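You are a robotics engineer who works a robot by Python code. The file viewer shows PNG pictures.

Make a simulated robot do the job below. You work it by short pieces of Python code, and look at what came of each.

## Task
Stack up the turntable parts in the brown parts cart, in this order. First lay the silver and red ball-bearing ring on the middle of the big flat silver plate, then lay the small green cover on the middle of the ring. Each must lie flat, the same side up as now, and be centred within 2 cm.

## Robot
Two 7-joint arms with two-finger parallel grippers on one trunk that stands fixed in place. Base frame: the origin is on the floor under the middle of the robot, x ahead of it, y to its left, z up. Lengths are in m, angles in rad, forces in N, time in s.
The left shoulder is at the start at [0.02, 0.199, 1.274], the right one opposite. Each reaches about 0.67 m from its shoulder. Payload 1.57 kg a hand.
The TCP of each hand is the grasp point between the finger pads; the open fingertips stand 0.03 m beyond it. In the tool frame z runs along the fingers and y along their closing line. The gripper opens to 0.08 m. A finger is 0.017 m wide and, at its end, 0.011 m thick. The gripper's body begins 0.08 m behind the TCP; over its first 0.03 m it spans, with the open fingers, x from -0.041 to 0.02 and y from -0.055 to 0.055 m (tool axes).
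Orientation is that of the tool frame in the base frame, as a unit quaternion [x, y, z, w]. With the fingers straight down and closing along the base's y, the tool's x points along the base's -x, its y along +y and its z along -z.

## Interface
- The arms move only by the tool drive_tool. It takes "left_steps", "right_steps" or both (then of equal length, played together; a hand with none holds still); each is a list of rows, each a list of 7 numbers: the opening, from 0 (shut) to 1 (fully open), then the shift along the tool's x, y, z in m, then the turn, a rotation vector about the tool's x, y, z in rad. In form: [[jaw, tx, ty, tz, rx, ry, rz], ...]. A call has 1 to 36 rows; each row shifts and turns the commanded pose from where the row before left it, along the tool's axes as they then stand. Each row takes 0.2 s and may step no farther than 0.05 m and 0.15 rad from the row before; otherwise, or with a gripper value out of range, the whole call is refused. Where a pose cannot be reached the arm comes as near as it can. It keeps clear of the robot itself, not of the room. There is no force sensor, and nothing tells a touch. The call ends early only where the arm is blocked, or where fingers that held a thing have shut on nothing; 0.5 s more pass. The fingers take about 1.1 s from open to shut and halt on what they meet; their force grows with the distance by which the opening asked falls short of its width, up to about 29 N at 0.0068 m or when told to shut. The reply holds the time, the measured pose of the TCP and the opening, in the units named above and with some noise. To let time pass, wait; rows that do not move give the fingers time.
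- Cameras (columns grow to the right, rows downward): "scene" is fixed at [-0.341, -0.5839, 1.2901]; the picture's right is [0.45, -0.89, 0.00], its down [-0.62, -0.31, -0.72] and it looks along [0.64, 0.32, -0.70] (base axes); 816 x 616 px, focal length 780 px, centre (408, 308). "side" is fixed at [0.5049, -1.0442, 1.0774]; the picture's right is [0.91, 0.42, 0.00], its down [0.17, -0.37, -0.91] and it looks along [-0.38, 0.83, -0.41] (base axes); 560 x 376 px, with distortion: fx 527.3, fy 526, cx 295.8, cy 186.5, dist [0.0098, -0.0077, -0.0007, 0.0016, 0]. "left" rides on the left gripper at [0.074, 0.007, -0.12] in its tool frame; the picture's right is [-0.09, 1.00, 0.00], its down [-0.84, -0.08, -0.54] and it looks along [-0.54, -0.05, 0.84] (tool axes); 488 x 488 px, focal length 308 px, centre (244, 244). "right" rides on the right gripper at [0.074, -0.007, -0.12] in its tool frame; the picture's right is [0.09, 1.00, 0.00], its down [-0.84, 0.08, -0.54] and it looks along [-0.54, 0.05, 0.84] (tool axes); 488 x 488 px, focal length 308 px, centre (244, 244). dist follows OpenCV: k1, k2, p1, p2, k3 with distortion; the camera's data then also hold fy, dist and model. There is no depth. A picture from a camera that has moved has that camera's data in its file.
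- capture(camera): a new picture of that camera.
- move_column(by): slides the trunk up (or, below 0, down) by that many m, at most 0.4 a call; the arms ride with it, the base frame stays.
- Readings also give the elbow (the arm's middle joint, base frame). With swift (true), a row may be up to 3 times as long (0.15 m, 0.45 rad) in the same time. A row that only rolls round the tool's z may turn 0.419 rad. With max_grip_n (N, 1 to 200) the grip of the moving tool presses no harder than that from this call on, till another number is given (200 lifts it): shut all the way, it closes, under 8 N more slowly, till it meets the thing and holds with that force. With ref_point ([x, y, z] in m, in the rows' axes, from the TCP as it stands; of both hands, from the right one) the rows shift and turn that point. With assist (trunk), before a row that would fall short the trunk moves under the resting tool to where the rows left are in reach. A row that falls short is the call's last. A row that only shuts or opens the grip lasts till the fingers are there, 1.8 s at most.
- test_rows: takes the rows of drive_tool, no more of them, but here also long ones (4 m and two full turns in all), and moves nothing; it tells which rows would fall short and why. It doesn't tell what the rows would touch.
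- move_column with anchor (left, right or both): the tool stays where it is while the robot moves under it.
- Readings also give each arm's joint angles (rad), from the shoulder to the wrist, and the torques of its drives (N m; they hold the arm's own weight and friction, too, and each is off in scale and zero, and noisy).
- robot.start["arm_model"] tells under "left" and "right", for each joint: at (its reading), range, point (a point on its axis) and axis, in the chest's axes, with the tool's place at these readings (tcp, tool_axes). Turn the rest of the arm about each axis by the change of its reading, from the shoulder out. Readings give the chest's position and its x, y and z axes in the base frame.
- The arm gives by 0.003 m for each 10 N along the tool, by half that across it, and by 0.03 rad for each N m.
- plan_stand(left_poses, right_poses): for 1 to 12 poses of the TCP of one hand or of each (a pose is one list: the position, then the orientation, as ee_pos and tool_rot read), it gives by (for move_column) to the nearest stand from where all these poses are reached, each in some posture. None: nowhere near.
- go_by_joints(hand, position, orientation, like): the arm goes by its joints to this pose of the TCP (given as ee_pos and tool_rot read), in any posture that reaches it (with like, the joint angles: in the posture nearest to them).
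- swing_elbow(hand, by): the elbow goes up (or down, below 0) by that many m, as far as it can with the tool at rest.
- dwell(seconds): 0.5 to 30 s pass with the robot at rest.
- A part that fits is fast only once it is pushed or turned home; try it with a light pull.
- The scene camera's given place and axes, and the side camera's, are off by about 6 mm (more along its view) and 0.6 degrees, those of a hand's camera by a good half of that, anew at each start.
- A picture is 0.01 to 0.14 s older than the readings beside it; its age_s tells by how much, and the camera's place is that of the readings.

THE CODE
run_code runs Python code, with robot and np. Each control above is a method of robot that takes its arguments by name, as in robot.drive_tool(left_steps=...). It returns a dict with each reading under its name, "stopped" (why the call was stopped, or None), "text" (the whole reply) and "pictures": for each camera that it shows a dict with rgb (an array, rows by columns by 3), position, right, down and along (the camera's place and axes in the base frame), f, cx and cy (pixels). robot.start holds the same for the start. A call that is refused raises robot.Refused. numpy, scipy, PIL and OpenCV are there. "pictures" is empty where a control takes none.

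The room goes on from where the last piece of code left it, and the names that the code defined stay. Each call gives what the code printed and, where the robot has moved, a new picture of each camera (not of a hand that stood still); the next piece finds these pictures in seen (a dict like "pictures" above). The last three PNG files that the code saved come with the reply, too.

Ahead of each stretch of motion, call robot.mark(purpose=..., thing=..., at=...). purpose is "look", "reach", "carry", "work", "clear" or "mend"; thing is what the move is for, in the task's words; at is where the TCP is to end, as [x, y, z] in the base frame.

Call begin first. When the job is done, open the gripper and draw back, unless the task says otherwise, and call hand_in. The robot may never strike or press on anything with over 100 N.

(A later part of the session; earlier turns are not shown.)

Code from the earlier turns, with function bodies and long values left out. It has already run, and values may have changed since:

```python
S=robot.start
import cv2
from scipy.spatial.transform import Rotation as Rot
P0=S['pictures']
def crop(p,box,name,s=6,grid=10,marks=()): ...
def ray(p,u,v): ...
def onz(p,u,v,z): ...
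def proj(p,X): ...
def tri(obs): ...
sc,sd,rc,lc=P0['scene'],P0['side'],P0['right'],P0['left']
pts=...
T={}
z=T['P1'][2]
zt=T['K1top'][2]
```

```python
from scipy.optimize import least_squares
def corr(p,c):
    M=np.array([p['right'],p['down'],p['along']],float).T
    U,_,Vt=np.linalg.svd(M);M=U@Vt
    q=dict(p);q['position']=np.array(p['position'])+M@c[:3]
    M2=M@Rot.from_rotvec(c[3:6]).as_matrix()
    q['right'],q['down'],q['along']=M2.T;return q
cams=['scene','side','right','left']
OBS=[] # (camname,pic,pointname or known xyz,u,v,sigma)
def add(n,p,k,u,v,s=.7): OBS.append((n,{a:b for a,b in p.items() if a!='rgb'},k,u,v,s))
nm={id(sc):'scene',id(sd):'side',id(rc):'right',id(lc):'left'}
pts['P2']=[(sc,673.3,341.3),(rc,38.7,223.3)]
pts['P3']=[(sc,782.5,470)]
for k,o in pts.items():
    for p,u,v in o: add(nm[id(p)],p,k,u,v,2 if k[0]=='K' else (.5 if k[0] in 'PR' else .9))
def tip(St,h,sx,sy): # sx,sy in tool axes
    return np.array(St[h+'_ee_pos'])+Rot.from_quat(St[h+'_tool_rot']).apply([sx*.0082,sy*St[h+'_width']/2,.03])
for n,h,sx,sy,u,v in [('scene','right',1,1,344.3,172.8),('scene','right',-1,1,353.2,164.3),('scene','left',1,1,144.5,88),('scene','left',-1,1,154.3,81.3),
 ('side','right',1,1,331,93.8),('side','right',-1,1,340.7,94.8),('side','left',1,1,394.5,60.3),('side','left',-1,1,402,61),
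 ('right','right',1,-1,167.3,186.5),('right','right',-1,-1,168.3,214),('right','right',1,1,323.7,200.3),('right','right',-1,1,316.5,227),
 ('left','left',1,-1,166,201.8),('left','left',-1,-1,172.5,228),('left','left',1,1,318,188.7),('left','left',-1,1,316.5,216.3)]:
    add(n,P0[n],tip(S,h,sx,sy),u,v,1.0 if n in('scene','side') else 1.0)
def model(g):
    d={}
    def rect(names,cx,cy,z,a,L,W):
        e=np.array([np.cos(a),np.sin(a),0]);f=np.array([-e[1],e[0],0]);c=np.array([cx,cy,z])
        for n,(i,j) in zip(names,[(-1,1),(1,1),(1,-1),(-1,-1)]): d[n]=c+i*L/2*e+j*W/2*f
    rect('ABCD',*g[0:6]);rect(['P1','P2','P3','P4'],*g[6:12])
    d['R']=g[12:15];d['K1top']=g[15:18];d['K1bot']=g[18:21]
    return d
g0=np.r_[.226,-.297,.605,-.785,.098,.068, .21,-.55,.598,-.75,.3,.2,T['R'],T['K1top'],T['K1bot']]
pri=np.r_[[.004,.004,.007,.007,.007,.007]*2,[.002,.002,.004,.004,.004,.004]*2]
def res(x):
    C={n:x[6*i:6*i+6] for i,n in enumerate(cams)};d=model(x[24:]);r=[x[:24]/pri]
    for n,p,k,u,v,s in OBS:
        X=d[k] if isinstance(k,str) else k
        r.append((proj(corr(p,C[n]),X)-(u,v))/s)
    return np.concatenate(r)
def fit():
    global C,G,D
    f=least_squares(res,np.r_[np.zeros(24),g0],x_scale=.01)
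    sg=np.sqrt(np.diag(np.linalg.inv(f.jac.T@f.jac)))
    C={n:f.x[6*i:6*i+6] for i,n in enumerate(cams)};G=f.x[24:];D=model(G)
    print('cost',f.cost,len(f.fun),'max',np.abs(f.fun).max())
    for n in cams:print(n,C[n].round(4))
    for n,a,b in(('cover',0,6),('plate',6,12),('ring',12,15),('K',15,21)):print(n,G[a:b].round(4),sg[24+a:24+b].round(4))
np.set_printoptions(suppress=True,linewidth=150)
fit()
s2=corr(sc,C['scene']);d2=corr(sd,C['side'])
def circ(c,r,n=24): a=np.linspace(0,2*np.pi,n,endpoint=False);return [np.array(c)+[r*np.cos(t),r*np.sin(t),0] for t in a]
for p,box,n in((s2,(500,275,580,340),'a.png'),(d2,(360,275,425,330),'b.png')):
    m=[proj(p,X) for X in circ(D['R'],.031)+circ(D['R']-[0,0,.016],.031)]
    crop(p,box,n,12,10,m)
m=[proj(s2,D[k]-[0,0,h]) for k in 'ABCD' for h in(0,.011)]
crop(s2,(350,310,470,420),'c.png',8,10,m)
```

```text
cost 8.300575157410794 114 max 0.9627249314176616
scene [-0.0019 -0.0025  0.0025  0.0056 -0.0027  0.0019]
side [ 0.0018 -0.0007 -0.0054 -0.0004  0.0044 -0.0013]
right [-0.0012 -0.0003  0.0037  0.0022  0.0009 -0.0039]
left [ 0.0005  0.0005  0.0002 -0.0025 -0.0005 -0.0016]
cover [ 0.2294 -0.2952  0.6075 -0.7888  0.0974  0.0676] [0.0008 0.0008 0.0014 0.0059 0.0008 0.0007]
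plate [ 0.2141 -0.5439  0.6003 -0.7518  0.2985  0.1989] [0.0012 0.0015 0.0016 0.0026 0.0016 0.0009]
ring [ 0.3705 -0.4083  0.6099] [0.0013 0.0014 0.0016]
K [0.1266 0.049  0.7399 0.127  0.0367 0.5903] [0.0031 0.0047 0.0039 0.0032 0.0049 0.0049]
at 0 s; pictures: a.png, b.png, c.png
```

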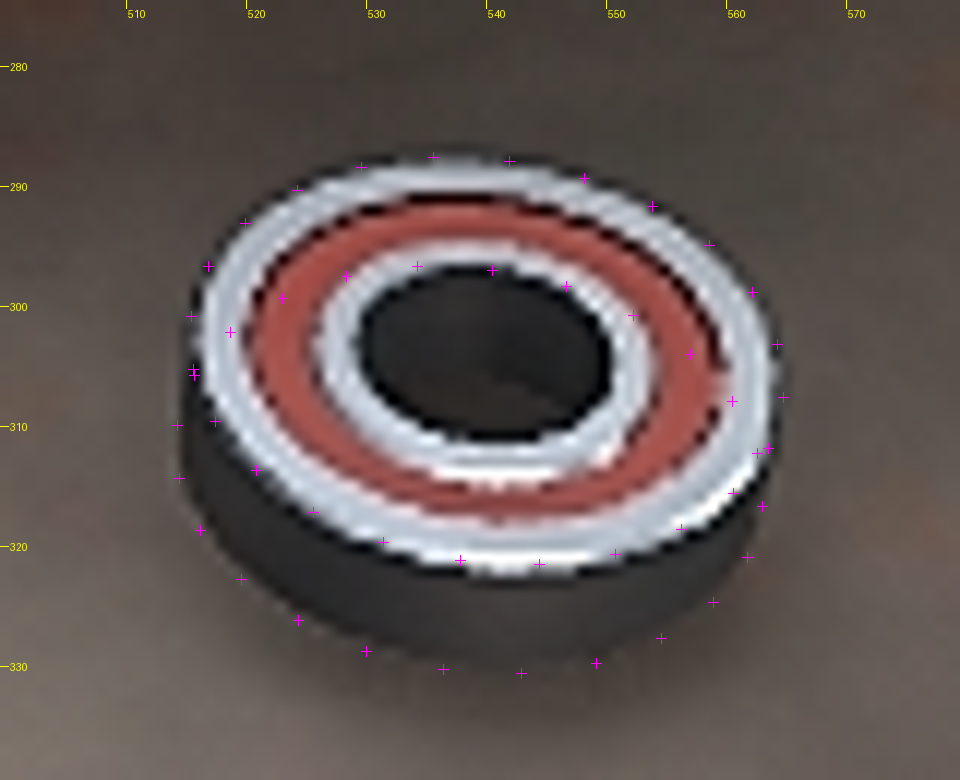

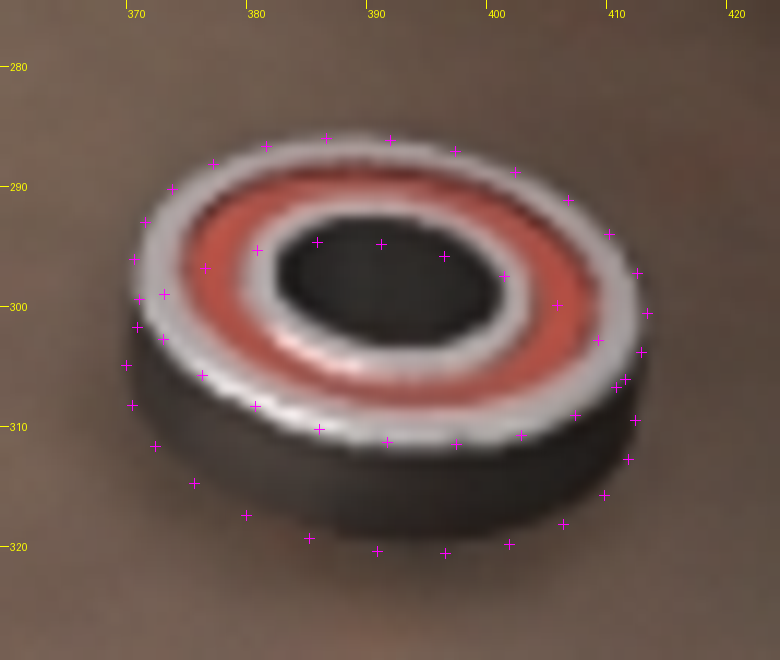

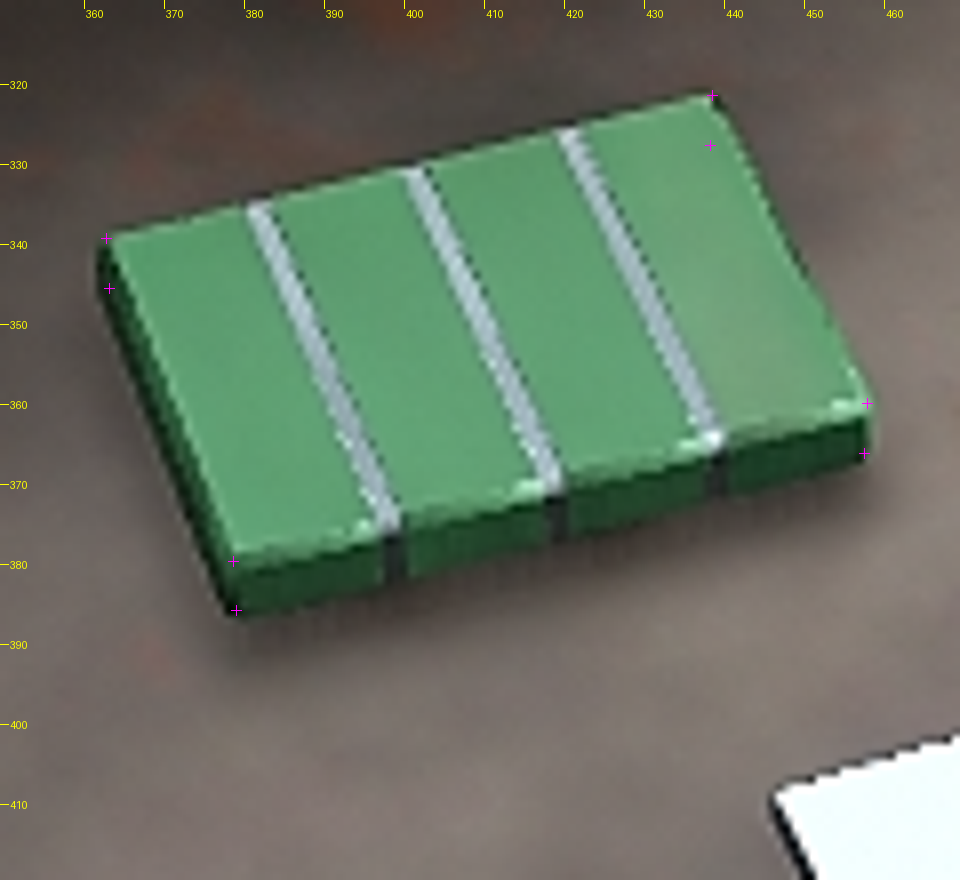

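```python
def Q(yaw): return (Rot.from_euler('z',yaw)*Rot.from_quat([0,1,0,0]))
q=Q(-.789).as_quat()
poses=[list(map(float,[*p,*q])) for p in [(.3705,-.4083,.628),(.3705,-.4083,.69),(.2141,-.5439,.632),(.2294,-.2952,.628),(.2294,-.2952,.69),(.2141,-.5439,.76)]]
print(robot.plan_stand(right_poses=poses))
for p in poses: print(robot.plan_stand(right_poses=[p])['text'])
for z in (0,.5,.74,.9,1.0,1.05,1.1): print(z,proj(d2,[0,0,z]).round(),proj(s2,[0,0,z]).round(),proj(d2,[-.2,0,z]).round())
AM=S['arm_model']
def fk(h,qq):
    m=AM[h];Rm=np.eye(3);t=np.zeros(3);P=[]
    for a,p,ax,v in zip(m['at'],m['point'],m['axis'],qq):
        p=np.array(p);P.append(Rm@p+t);r=Rot.from_rotvec(np.array(ax)/np.linalg.norm(ax)*(v-a)).as_matrix()
        t=t+Rm@(p-r@p);Rm=Rm@r
    return Rm@np.array(m['tcp'])+t,Rm@np.array(m['tool_axes']).T,P
def ik(h,pos,R,q0,chest):
    lo,hi=np.array(AM[h]['range']).T
    def f(x):
        p,r,_=fk(h,x);return np.r_[(p+chest-pos)*100,(Rot.from_matrix(r)*R.inv()).as_rotvec()*30,(x-q0)*.05]
    s=least_squares(f,np.clip(q0,lo+.021,hi-.021),bounds=(lo+.02,hi-.02));return s.x,np.linalg.norm(s.fun[:6]),fk(h,s.x)[2][3]+chest
ql=np.array(S['left_joint angles'])
for by in np.arange(0,-.36,-.05):
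    ql,e,el=ik('left',np.array(S['left_ee_pos']),Q(0),ql,np.array([0,0,1.2731+by]));print(round(by,2),ql.round(2),round(e,3),el.round(3))
for by in(-.24,-.27,-.3):
  qr=np.array(S['right_joint angles'])
  for p in poses:
    qr,e,el=ik('right',np.array(p[:3]),Q(-.789),qr,np.array([0,0,1.2731+by]));print(by,p[:3],qr.round(2),round(e,3),el.round(3))
```

```text
{'stopped': None, 'text': 'by: -0.4', 'by': -0.4, 'pictures': {}}
by: -0.4
by: -0.4
by: -0.4
by: -0.2
by: -0.1
by: -0.3
0 [287. 362.] [191. 630.] [227. 342.]
0.5 [286. 206.] [111. 453.] [217. 191.]
0.74 [285. 111.] [ 47. 313.] [211. 101.]
0.9 [285.  39.] [-13. 182.] [207.  33.]
1.0 [285. -10.] [-61.  75.] [204. -13.]
1.05 [285. -37.] [-90.  12.] [202. -38.]
1.1 [285. -64.] [-123.  -59.] [200. -63.]
0.0 [ 0.18 -0.2  -0.71  1.7  -0.03 -1.96  0.72] 0.0 [0.081 0.136 1.049]
-0.05 [ 0.04 -0.38 -0.57  1.81 -0.33 -1.99  0.46] 2.809 [0.051 0.097 1.008]
-0.1 [-0.01 -0.38 -0.61  1.94 -0.38 -1.99  0.44] 6.857 [0.04  0.096 0.957]
-0.15 [-0.08 -0.38 -0.66  2.09 -0.45 -1.99  0.4 ] 10.779 [0.022 0.095 0.906]
-0.2 [-0.2  -0.38 -0.76  2.27 -0.58 -1.99  0.34] 14.557 [-0.004  0.093  0.858]
-0.25 [-0.36 -0.38 -0.94  2.47 -0.79 -1.99  0.26] 18.162 [-0.041  0.09   0.817]
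-0.3 [-0.38 -0.38 -1.07  2.49 -0.9  -1.99  0.28] 21.736 [-0.048  0.089  0.77 ]
-0.35 [-0.46 -0.38 -1.29  2.49 -1.12 -1.99  0.31] 25.471 [-0.068  0.087  0.729]
-0.24 [0.3705, -0.4083, 0.628] [ 0.73  0.61 -0.33  0.65  0.68 -1.38  0.49] 0.001 [ 0.172 -0.329  0.899]
-0.24 [0.3705, -0.4083, 0.69] [ 0.68  0.72 -0.28  0.99  0.73 -1.64  0.6 ] 0.0 [ 0.156 -0.351  0.905]
-0.24 [0.2141, -0.5439, 0.632] [ 0.09  0.97  0.13  0.87  0.97 -1.35  0.14] 0.0 [ 0.058 -0.399  0.904]
-0.24 [0.2294, -0.2952, 0.628] [-0.18  0.58 -0.02  1.95  0.57 -1.7   1.01] 0.0 [ 0.01  -0.33   0.832]
-0.24 [0.2294, -0.2952, 0.69] [-0.13  0.63  0.07  2.15  0.69 -1.94  1.09] 0.0 [ 0.021 -0.342  0.84 ]
-0.24 [0.2141, -0.5439, 0.76] [-0.05  1.07  0.54  1.28  0.94 -1.82  0.26] 0.0 [ 0.037 -0.416  0.93 ]
-0.27 [0.3705, -0.4083, 0.628] [ 0.68  0.67 -0.3   0.86  0.7  -1.52  0.56] 0.001 [ 0.161 -0.341  0.869]
-0.27 [0.3705, -0.4083, 0.69] [ 0.7   0.75 -0.26  1.09  0.75 -1.74  0.64] 0.0 [ 0.155 -0.357  0.882]
-0.27 [0.2141, -0.5439, 0.632] [ 0.01  0.98  0.28  1.02  0.92 -1.49  0.18] 0.0 [ 0.047 -0.402  0.877]
-0.27 [0.2294, -0.2952, 0.628] [-0.16  0.56  0.06  2.05  0.58 -1.85  1.  ] 0.0 [ 0.013 -0.327  0.799]
-0.27 [0.2294, -0.2952, 0.69] [-0.09  0.75  0.06  2.22  0.84 -1.99  1.21] 0.0 [ 0.031 -0.362  0.827]
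-0.27 [0.2141, -0.5439, 0.76] [-0.07  1.14  0.57  1.31  1.   -1.88  0.29] 0.0 [ 0.036 -0.423  0.916]
-0.3 [0.3705, -0.4083, 0.628] [ 0.68  0.71 -0.28  0.99  0.73 -1.63  0.6 ] 0.001 [ 0.156 -0.35   0.844]
-0.3 [0.3705, -0.4083, 0.69] [ 0.74  0.78 -0.25  1.15  0.77 -1.83  0.66] 0.0 [ 0.157 -0.362  0.861]
-0.3 [0.2141, -0.5439, 0.632] [-0.01  0.97  0.42  1.13  0.86 -1.63  0.19] 0.0 [ 0.042 -0.403  0.847]
-0.3 [0.2294, -0.2952, 0.628] [-0.13  0.54  0.12  2.14  0.61 -1.99  1.  ] 0.0 [ 0.02  -0.325  0.768]
-0.3 [0.2294, -0.2952, 0.69] [-0.03  0.89  0.04  2.27  1.02 -1.99  1.35] 0.0 [ 0.042 -0.386  0.823]
-0.3 [0.2141, -0.5439, 0.76] [-0.08  1.22  0.59  1.32  1.07 -1.94  0.32] 0.0 [ 0.036 -0.429  0.903]
at 0 s; pictures: scene, side
```

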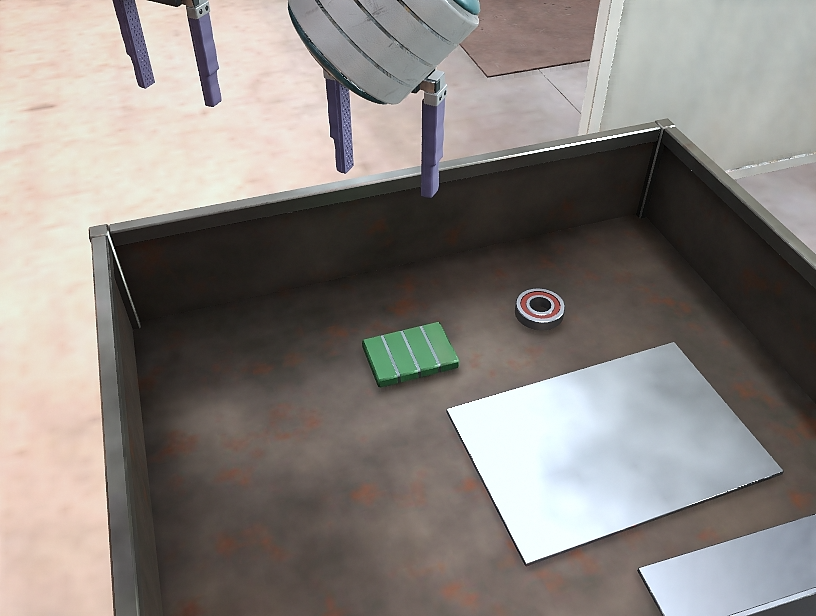

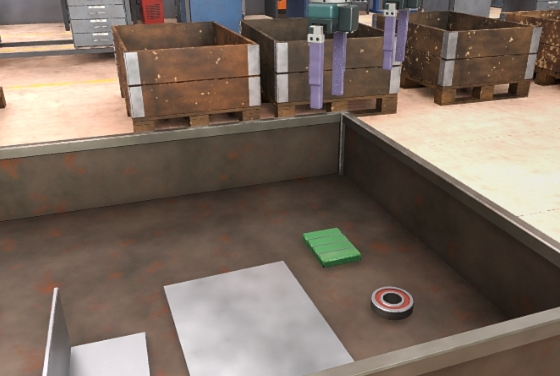

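```python
def rows_from(p0,R0,path):
    rows=[];p=np.array(p0,float);R=R0
    for jaw,pn,Rn in path:
        rows.append([float(jaw),*map(float,R.inv().apply(np.array(pn)-p)),*map(float,(R.inv()*Rn).as_rotvec())]);p=np.array(pn,float);R=Rn
    return rows
def ease(n):
    t=np.arange(1,n+1)/n;return .5*(1-np.cos(np.pi*t))*.8+.2*t
def line(p0,R0,p1,R1,n,j0,j1=None):
    j1=j0 if j1 is None else j1;rv=(R1*R0.inv()).as_rotvec()
    return [(j0+(j1-j0)*s,np.array(p0)+(np.array(p1)-p0)*s,Rot.from_rotvec(rv*s)*R0) for s in ease(n)]
pr=np.array(S['right_ee_pos']);Rr=Rot.from_quat(S['right_tool_rot']);pl=np.array(S['left_ee_pos']);Rl=Rot.from_quat(S['left_tool_rot'])
RG=Q(-.789)
for by in(.25,):
    path=[(1,np.array(p)+[0,0,by],RG) for p in [(.3705,-.4083,.675),(.3705,-.4083,.628),(.3705,-.4083,.67),(.2141,-.5439,.67),(.2141,-.5439,.632),(.2141,-.5439,.68),(.2294,-.2952,.68),(.2294,-.2952,.628),(.2294,-.2952,.68),(.2141,-.5439,.68),(.2141,-.5439,.646),(.2141,-.5439,.78)]]
    print(robot.test_rows(right_steps=rows_from(pr,Rr,path))['text'])
print(robot.test_rows(left_steps=rows_from(pl,Rl,[(1,(.33,.10,.93),Rl)]))['text'])
print(ik('left',np.array([.33,.10,.93]),Q(0),np.array(S['left_joint angles']),np.array([0,0,1.2731])))
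```

```text
every row is in reach
every row is in reach
(array([ 0.49162852,  0.12833014, -0.55987719,  1.64537445,  0.38831141, -1.98713   ,  0.62460517]), np.float64(0.0002302949596158673), array([0.15237568, 0.21569837, 1.07290355]))
at 0 s; pictures: scene, side
```

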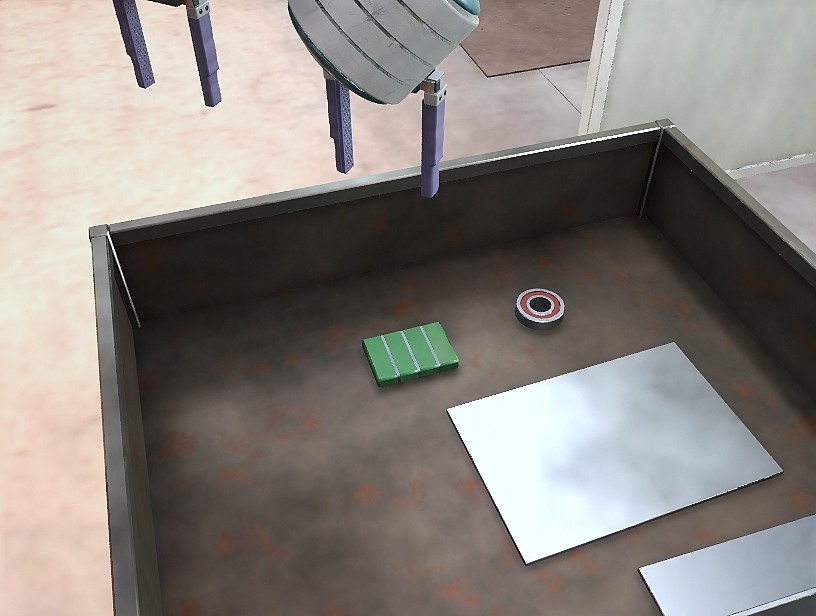

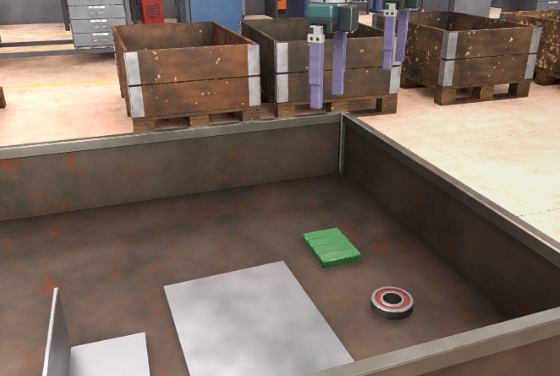

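```python
robot.mark(purpose='reach',thing='silver and red ball-bearing ring',at=[.3705,-.4083,.628])
a=line(pr,Rr,(.3705,-.4083,.92),RG,9,1);b=line(pl,Rl,(.32,.10,.91),Rl,9,1)
r1=robot.drive_tool(right_steps=rows_from(pr,Rr,a),left_steps=rows_from(pl,Rl,b));print(r1['text'])
```

```text
t: 2.3
left_ee_pos: [0.3215, 0.1005, 0.9095]
left_tool_rot: [0.0, 1.0, -0.001, 0.001]
left_width: 0.08
left_joint angles: [0.363, 0.014, -0.424, 1.644, 0.173, -1.967, 0.461]
left_joint torques: [6.24, -0.95, 0.79, 3.58, 0.03, -0.08, -0.01]
left_elbow: [0.1277, 0.1929, 1.0594]
right_ee_pos: [0.3698, -0.4082, 0.9201]
right_tool_rot: [0.384, 0.923, -0.001, 0.0]
right_width: 0.0803
right_joint angles: [0.67, 0.705, -0.293, 0.97, 0.726, -1.602, 0.602]
right_joint torques: [9.71, 5.29, 1.67, 3.91, -0.05, 0.13, 0.0]
right_elbow: [0.1573, -0.3477, 1.1416]
left joints allow a turn about the tool's z of: [4.189, -1.222]
right joints allow a turn about the tool's z of: [2.967, -3.665]
trunk travel left (down, up): [-0.649, 0.591]
chest position: [-0.0001, -0.0008, 1.2731]
chest axes: [[1.0, 0.0, -0.0001], [0.0, 1.0, 0.0], [0.0001, 0.0, 1.0]]
at 2 s; pictures: scene, right, left, side
```

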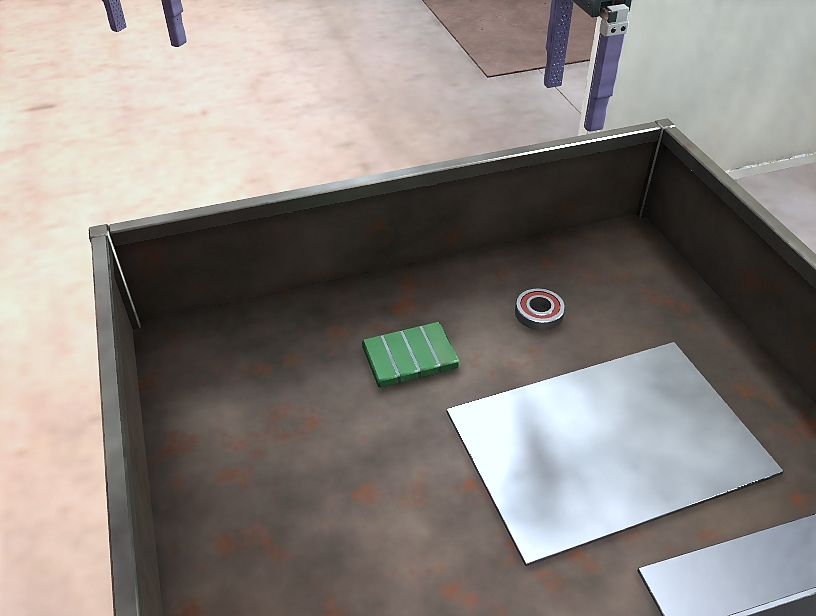

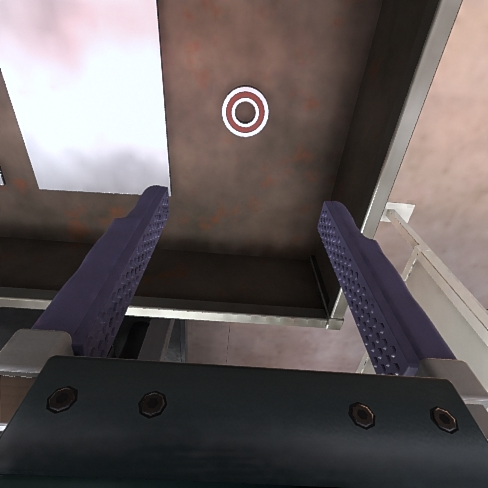

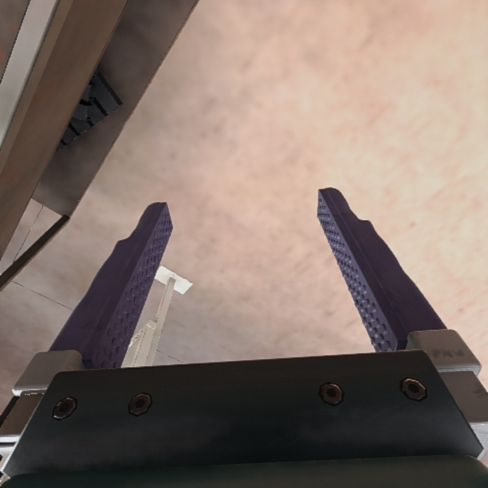

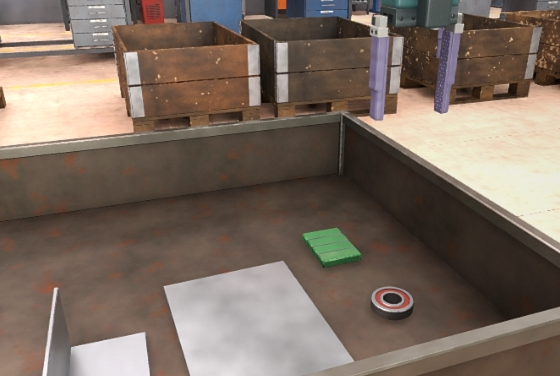

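```python
P1=dict(seen)
print(proj(corr(P1['right'],C['right']),D['R']),proj(corr(P1['right'],C['right']),D['P3']))
r2=robot.move_column(by=-.24);print(r2['text'])
```

```text
[244.80734137 112.64713993] [ 38.5267333  188.48332278]
t: 5.8
left_ee_pos: [0.3193, 0.1004, 0.671]
left_tool_rot: [0.0, 1.0, 0.0, 0.001]
left_width: 0.08
left_joint angles: [0.363, 0.014, -0.426, 1.648, 0.175, -1.969, 0.466]
left_joint torques: [5.93, -1.67, 0.46, 3.11, -0.03, 0.09, -0.02]
left_elbow: [0.126, 0.1907, 0.8196]
right_ee_pos: [0.3704, -0.407, 0.6806]
right_tool_rot: [0.384, 0.923, -0.002, 0.002]
right_width: 0.0803
right_joint angles: [0.667, 0.705, -0.288, 0.976, 0.723, -1.602, 0.602]
right_joint torques: [9.55, 4.58, 1.66, 3.15, -0.03, 0.12, -0.04]
right_elbow: [0.1539, -0.348, 0.904]
trunk travel left (down, up): [-0.409, 0.831]
chest position: [-0.0007, 0.0008, 1.0342]
chest axes: [[1.0, 0.0, 0.0001], [0.0, 1.0, 0.0], [-0.0001, 0.0, 1.0]]
at 6 s; pictures: scene, right, left, side
```

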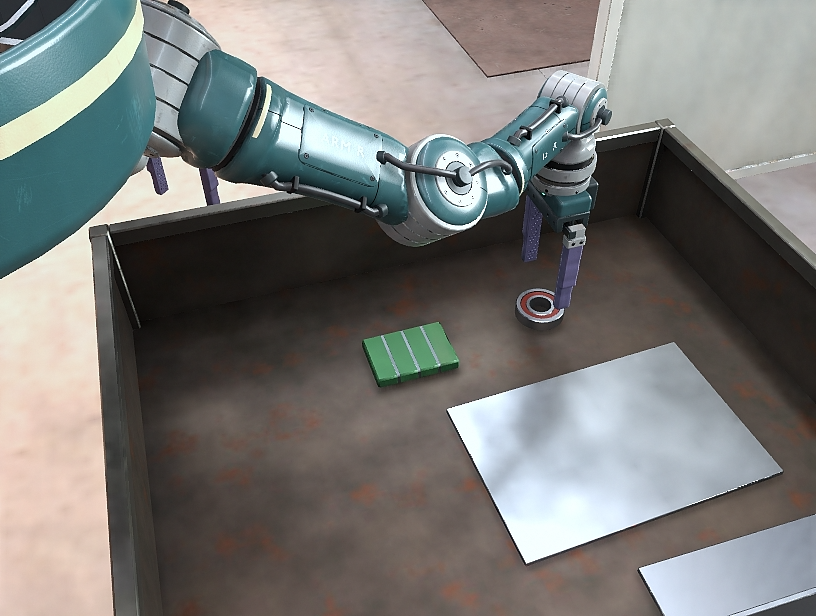

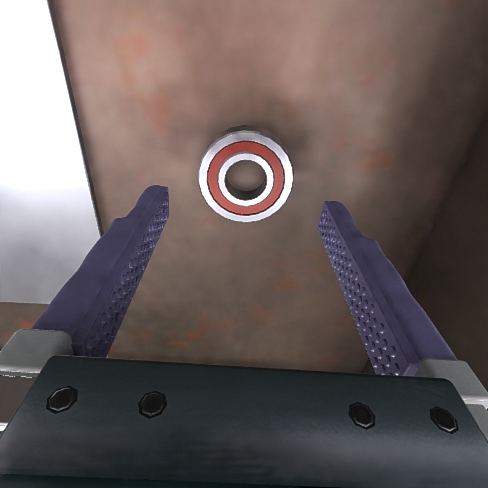

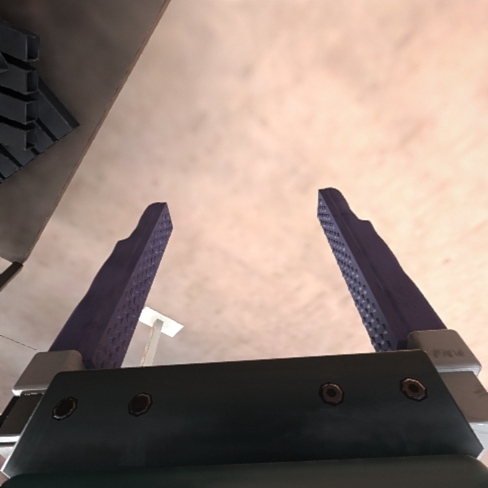

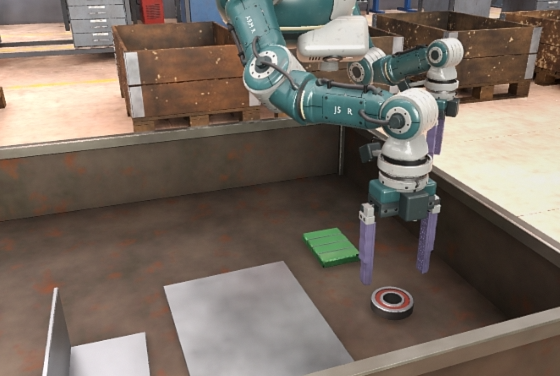

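```python
P2=dict(seen)
for P,box,n,s in((P1,(210,75,280,145),'a.png',10),(P2,(185,115,305,235),'b.png',8)):
    p=corr(P['right'],C['right'])
    m=[proj(p,X) for X in circ(D['R'],.0305)+circ(D['R'],.0135)+[D['R']]]
    crop(p,box,n,s,10,m)
p=corr(P2['side'],C['side'])
crop(p,(345,240,445,330),'c.png',9,10,[proj(p,tip(r2,'right',i,j)) for i in(1,-1) for j in(1,-1)])
def redfit(p,z,box):
    im=p['rgb'].astype(float);x0,y0,x1,y1=box;s=im[y0:y1,x0:x1]
    m=((s[...,0]-s[...,1])/(s[...,0]+1)>.36)&(s[...,0]>90)
    n,lab,st,_=cv2.connectedComponentsWithStats(m.astype(np.uint8));k=1+np.argmax(st[1:,4])
    v,u=np.nonzero(lab==k);X=np.array([onz(p,a+x0,b+y0,z)[:2] for a,b in zip(u,v)])
    f=least_squares(lambda c:np.linalg.norm(X-c[:2],axis=1)-c[2],[*X.mean(0),.02]);return f.x,len(X)
for z in(.606,.61,.614):
    print(z)
    for n,P,box in(('right',P1,(215,80,275,140)),('right',P2,(195,125,300,228)),('scene',P1,(512,285,568,325)),('side',P1,(368,284,415,314))):
        x,k=redfit(corr(P[n],C[n]),z,box);print('  ',n,x.round(4),k)
```

```text
0.606
   right [ 0.3708 -0.4085  0.0217] 450
   right [ 0.3719 -0.4089  0.0219] 1844
   scene [ 0.374  -0.4073  0.0217] 304
   side [ 0.369  -0.4027  0.022 ] 213
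0.61
   right [ 0.3702 -0.408   0.0215] 450
   right [ 0.3707 -0.4079  0.0214] 1844
   scene [ 0.3699 -0.4084  0.0215] 304
   side [ 0.3702 -0.4081  0.0219] 213
0.614
   right [ 0.3697 -0.4076  0.0213] 450
   right [ 0.3695 -0.4069  0.021 ] 1844
   scene [ 0.3657 -0.4094  0.0214] 304
   side [ 0.3714 -0.4135  0.0217] 213
at 6 s; pictures: a.png, b.png, c.png
```

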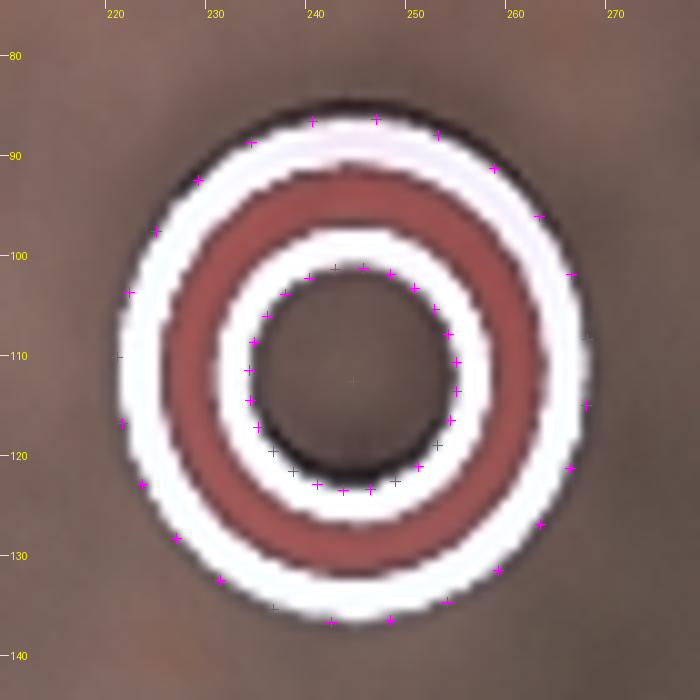

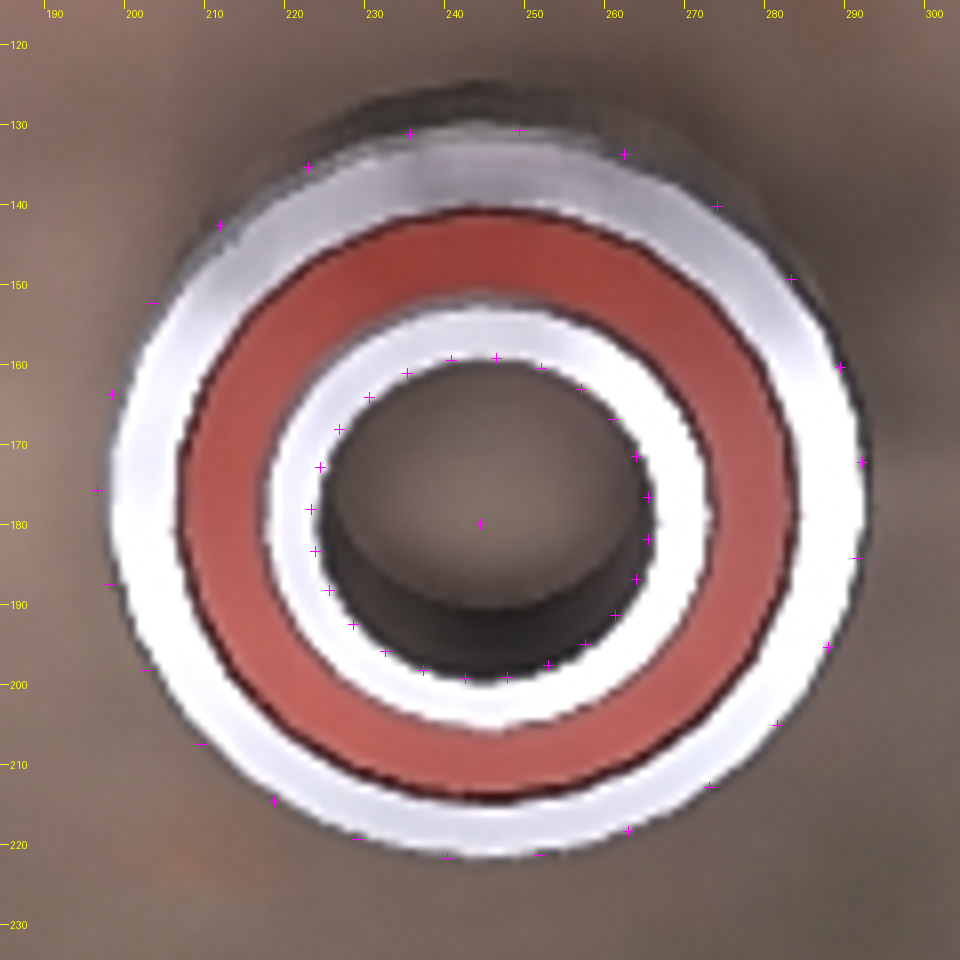

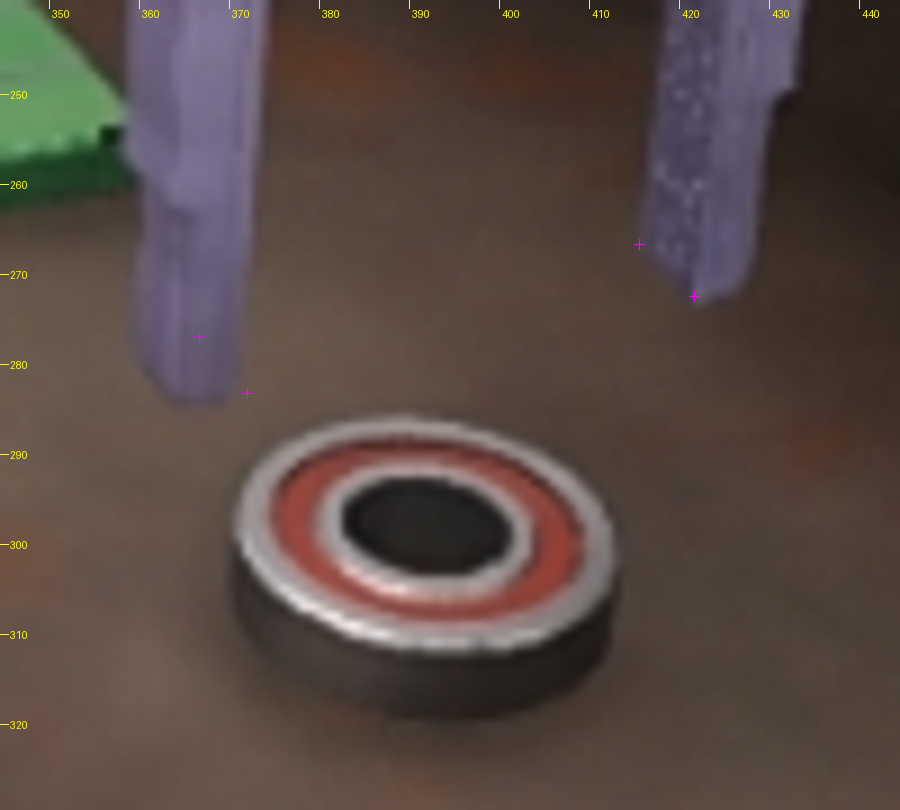

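```python
cur=np.array([.3704,-.4077,.6805])
tgt=np.array([.3703,-.4081,.628])
path=line(cur,RG,tgt,RG,5,1)+[(0,tgt,RG)]
r3=robot.drive_tool(right_steps=rows_from(cur,RG,path),max_grip_n=20);print(r3['text']);cur=tgt
```

```text
t: 8.7
left_ee_pos: [0.32, 0.1004, 0.6705]
left_tool_rot: [0.0, 1.0, 0.0, 0.001]
left_width: 0.08
left_joint angles: [0.363, 0.016, -0.426, 1.646, 0.175, -1.967, 0.464]
left_joint torques: [6.43, -1.48, 0.54, 3.31, -0.01, 0.01, 0.02]
left_elbow: [0.126, 0.1907, 0.8196]
right_ee_pos: [0.3695, -0.4076, 0.6271]
right_tool_rot: [0.383, 0.924, -0.001, 0.002]
right_width: 0.0614
right_joint angles: [0.712, 0.611, -0.323, 0.674, 0.677, -1.382, 0.492]
right_joint torques: [10.46, 4.65, 1.26, 3.47, 0.11, 0.01, -0.02]
right_elbow: [0.1705, -0.3284, 0.8984]
right joints allow a turn about the tool's z of: [2.618, -3.491]
trunk travel left (down, up): [-0.409, 0.831]
chest position: [-0.0007, 0.0008, 1.0342]
chest axes: [[1.0, 0.0, 0.0], [0.0, 1.0, 0.0], [0.0, 0.0, 1.0]]
at 9 s; pictures: scene, right, side
```

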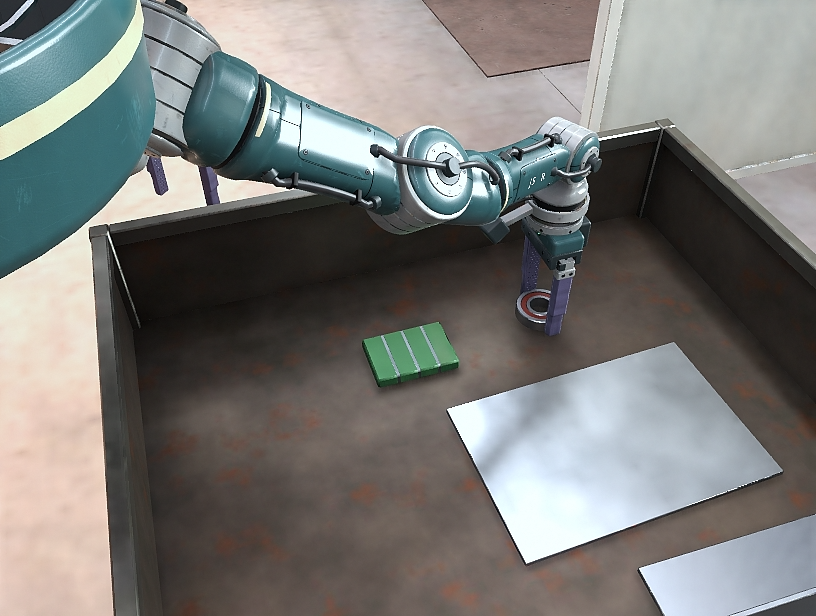

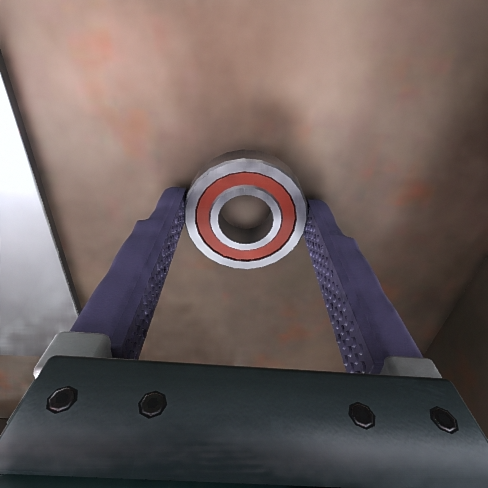

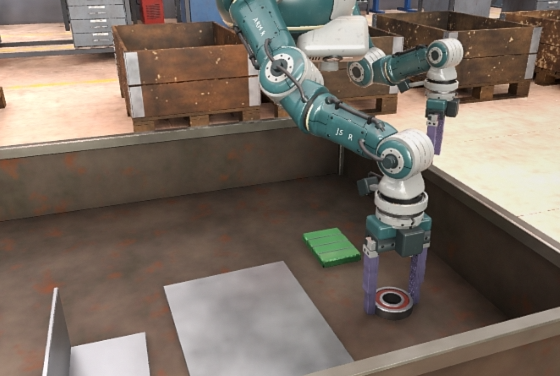

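```python
P3=dict(seen)
print(redfit(corr(P3['right'],C['right']),.61,(185,155,310,275)))
def arc(p0,p1,h,n,lead=.16,tail=.24):
    p0=np.array(p0,float);p1=np.array(p1,float);out=[]
    sm=lambda x:(lambda y:y*y*(3-2*y))(np.clip(x,0,1))
    for t in np.arange(1,n+1)/n:
        s=sm((t-lead)/(1-lead-tail));p=p0+(p1-p0)*s
        p[2]=p0[2]+(h-p0[2])*sm(t/.35)+(p1[2]-h)*sm((t-.55)/.45);out.append(p)
    return out
tgt=np.array([.2141,-.5439,.632])
robot.mark(purpose='carry',thing='silver and red ball-bearing ring',at=tgt.tolist())
path=[(0,p,RG) for p in arc(cur,tgt,.675,16,.12,.22)]
r4=robot.drive_tool(right_steps=rows_from(cur,RG,path));print(r4['text']);cur=tgt
```

```text
(array([ 0.36959167, -0.40783395,  0.02129765]), 2871)
t: 12.3
left_ee_pos: [0.32, 0.1003, 0.6704]
left_tool_rot: [0.0, 1.0, 0.0, 0.001]
left_width: 0.08
left_joint angles: [0.361, 0.016, -0.428, 1.646, 0.173, -1.967, 0.464]
left_joint torques: [6.16, -1.33, 0.55, 2.94, -0.01, 0.08, 0.01]
left_elbow: [0.126, 0.1907, 0.8196]
right_ee_pos: [0.2139, -0.5439, 0.6344]
right_tool_rot: [0.383, 0.924, -0.001, 0.002]
right_width: 0.0614
right_joint angles: [0.077, 0.993, 0.093, 0.878, 1.011, -1.335, 0.157]
right_joint torques: [4.19, 7.79, 1.38, 1.5, -0.47, 0.62, 0.03]
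right_elbow: [0.0556, -0.3995, 0.9075]
right joints allow a turn about the tool's z of: [3.491, -3.142]
trunk travel left (down, up): [-0.409, 0.831]
chest position: [-0.0007, 0.0007, 1.0344]
chest axes: [[1.0, 0.0, 0.0], [0.0, 1.0, -0.0001], [0.0, 0.0001, 1.0]]
at 12 s; pictures: scene, right, side
```

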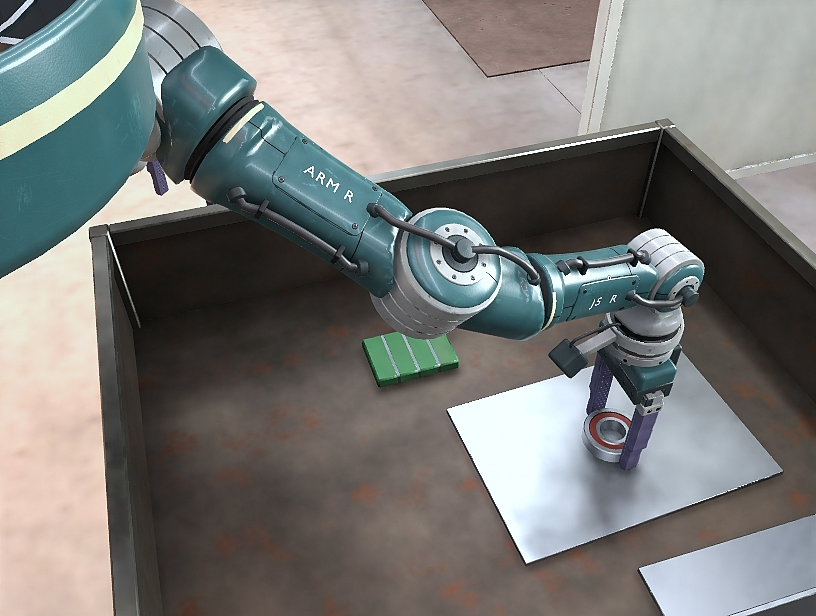

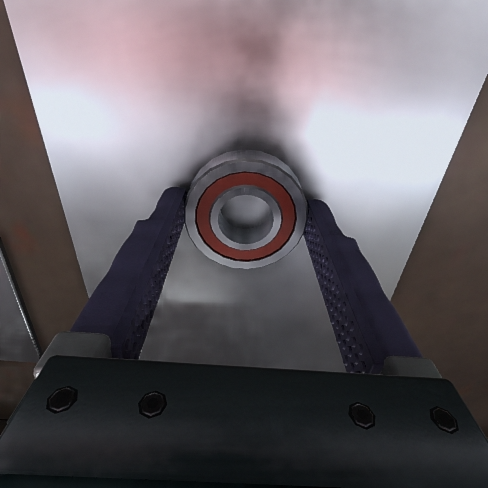

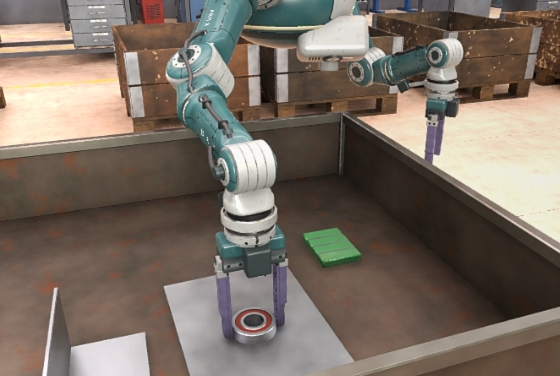

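```python
P4=dict(seen)
for z in(.612,.615,.618):
    print(z)
    for n,P,box in(('right',P4,(185,155,310,275)),('scene',P4,(580,405,640,455)),('side',P4,(230,305,280,338))):
        x,k=redfit(corr(P[n],C[n]),z,box);print('  ',n,x.round(4),k)
crop(P4['side'],(205,280,305,360),'a.png',10)
crop(P4['scene'],(560,385,670,485),'b.png',9)
p=corr(P4['right'],C['right'])
m=[proj(p,D[a]+(D[b]-D[a])*t) for a,b in(('P1','P2'),('P2','P3'),('P3','P4')) for t in np.linspace(0,1,15)]
crop(p,(0,0,488,488),'c.png',2,50,m)
```

```text
0.612
   right [ 0.2162 -0.5457  0.0218] 795
   scene [ 0.2169 -0.5449  0.0216] 297
   side [ 0.2113 -0.541   0.0219] 243
0.615
   right [ 0.215  -0.5446  0.0214] 795
   scene [ 0.2145 -0.5451  0.0215] 297
   side [ 0.2132 -0.5442  0.0218] 243
0.618
   right [ 0.2137 -0.5436  0.0209] 795
   scene [ 0.212  -0.5452  0.0214] 297
   side [ 0.2151 -0.5475  0.0216] 243
at 12 s; pictures: a.png, b.png, c.png
```

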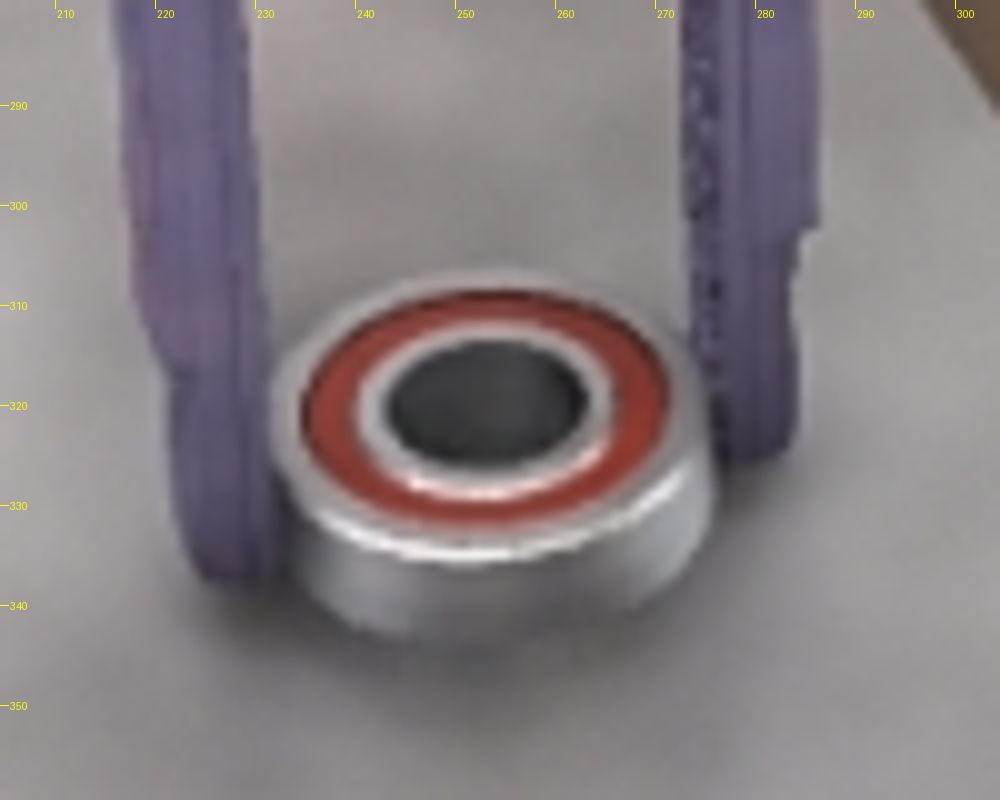

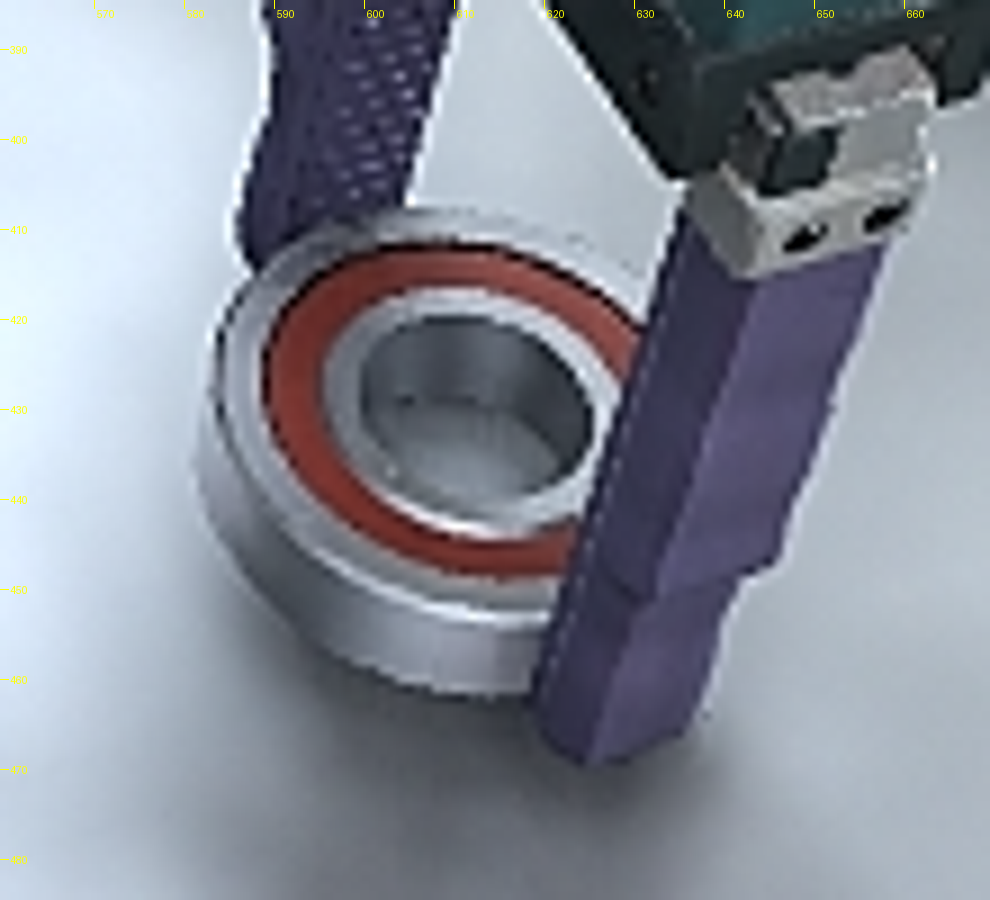

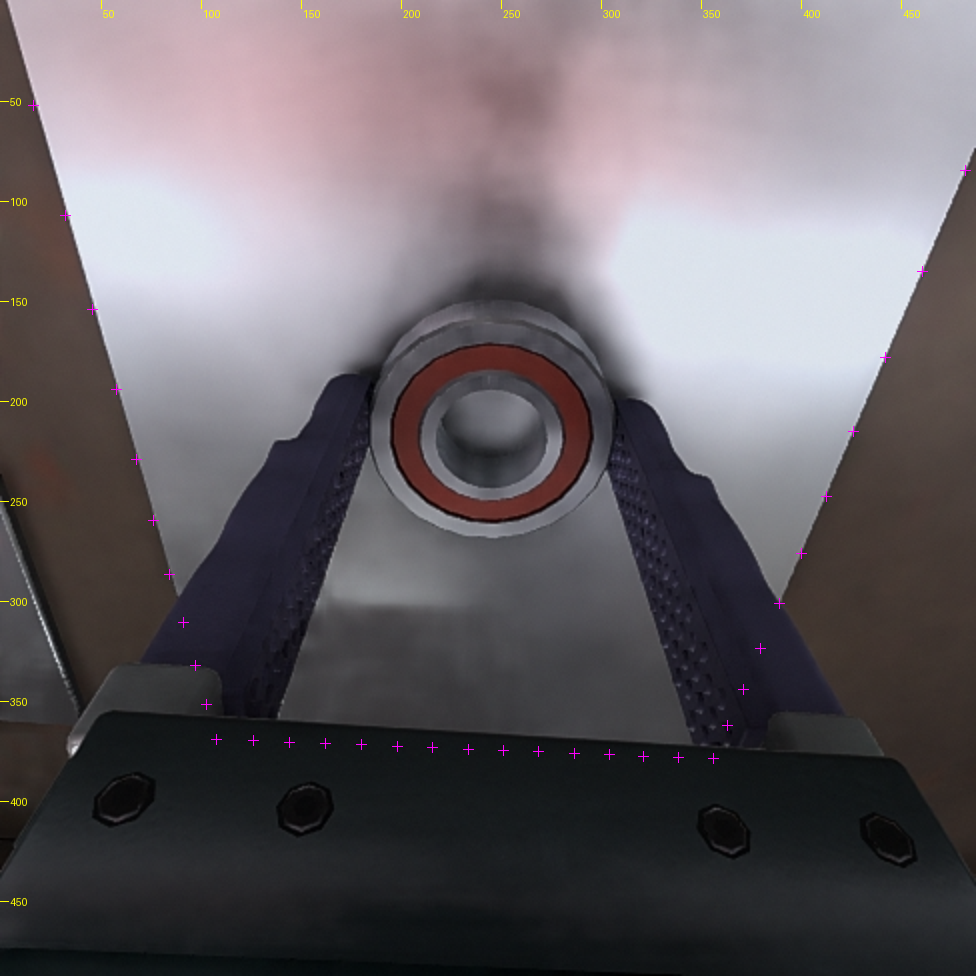

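```python
up=np.array([.2141,-.5439,.668]);c1=cur+[0,0,.002]
pa=[(1,c1,RG),(1,c1,RG),(1,c1,RG),(1,c1,RG)]+line(c1,RG,up,RG,3,1)
hov=np.array([.2294,-.2952,.66])
pb=line(up,RG,hov,RG,10,1)
t=robot.test_rows(right_steps=rows_from(cur,RG,pa+pb+[(1,hov-[0,0,.033],RG)]));print(t['text'])
if 'every row' in t['text']:
    robot.mark(purpose='clear',thing='silver and red ball-bearing ring',at=up.tolist())
    r5=robot.drive_tool(right_steps=rows_from(cur,RG,pa));cur=up;print(r5['stopped'],r5['right_ee_pos'],r5['right_width'])
    if r5['stopped'] is None:
        robot.mark(purpose='reach',thing='small green cover',at=[.2294,-.2952,.6275])
        r6=robot.drive_tool(right_steps=rows_from(cur,RG,pb));cur=hov;print(r6['text'])
```

```text
every row is in reach
None [0.2149, -0.5438, 0.6675] 0.0802
t: 16.5
left_ee_pos: [0.32, 0.1004, 0.6704]
left_tool_rot: [0.0, 1.0, 0.0, 0.001]
left_width: 0.08
left_joint angles: [0.363, 0.014, -0.426, 1.649, 0.175, -1.97, 0.466]
left_joint torques: [6.51, -1.34, 0.69, 3.21, 0.01, -0.01, 0.01]
left_elbow: [0.1248, 0.1912, 0.8158]
right_ee_pos: [0.2298, -0.2945, 0.6608]
right_tool_rot: [0.383, 0.924, -0.002, 0.002]
right_width: 0.0802
right_joint angles: [-0.157, 0.789, -0.103, 2.063, 0.752, -1.698, 1.201]
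right_joint torques: [4.9, 4.22, 2.31, 3.82, 0.2, -0.09, 0.04]
right_elbow: [0.0173, -0.3662, 0.8609]
right joints allow a turn about the tool's z of: [2.443, -4.538]
trunk travel left (down, up): [-0.409, 0.831]
chest position: [0.0005, -0.0002, 1.0327]
chest axes: [[1.0, 0.0, 0.0], [0.0, 1.0, 0.0], [0.0, 0.0, 1.0]]
at 17 s; pictures: scene, right, side
```

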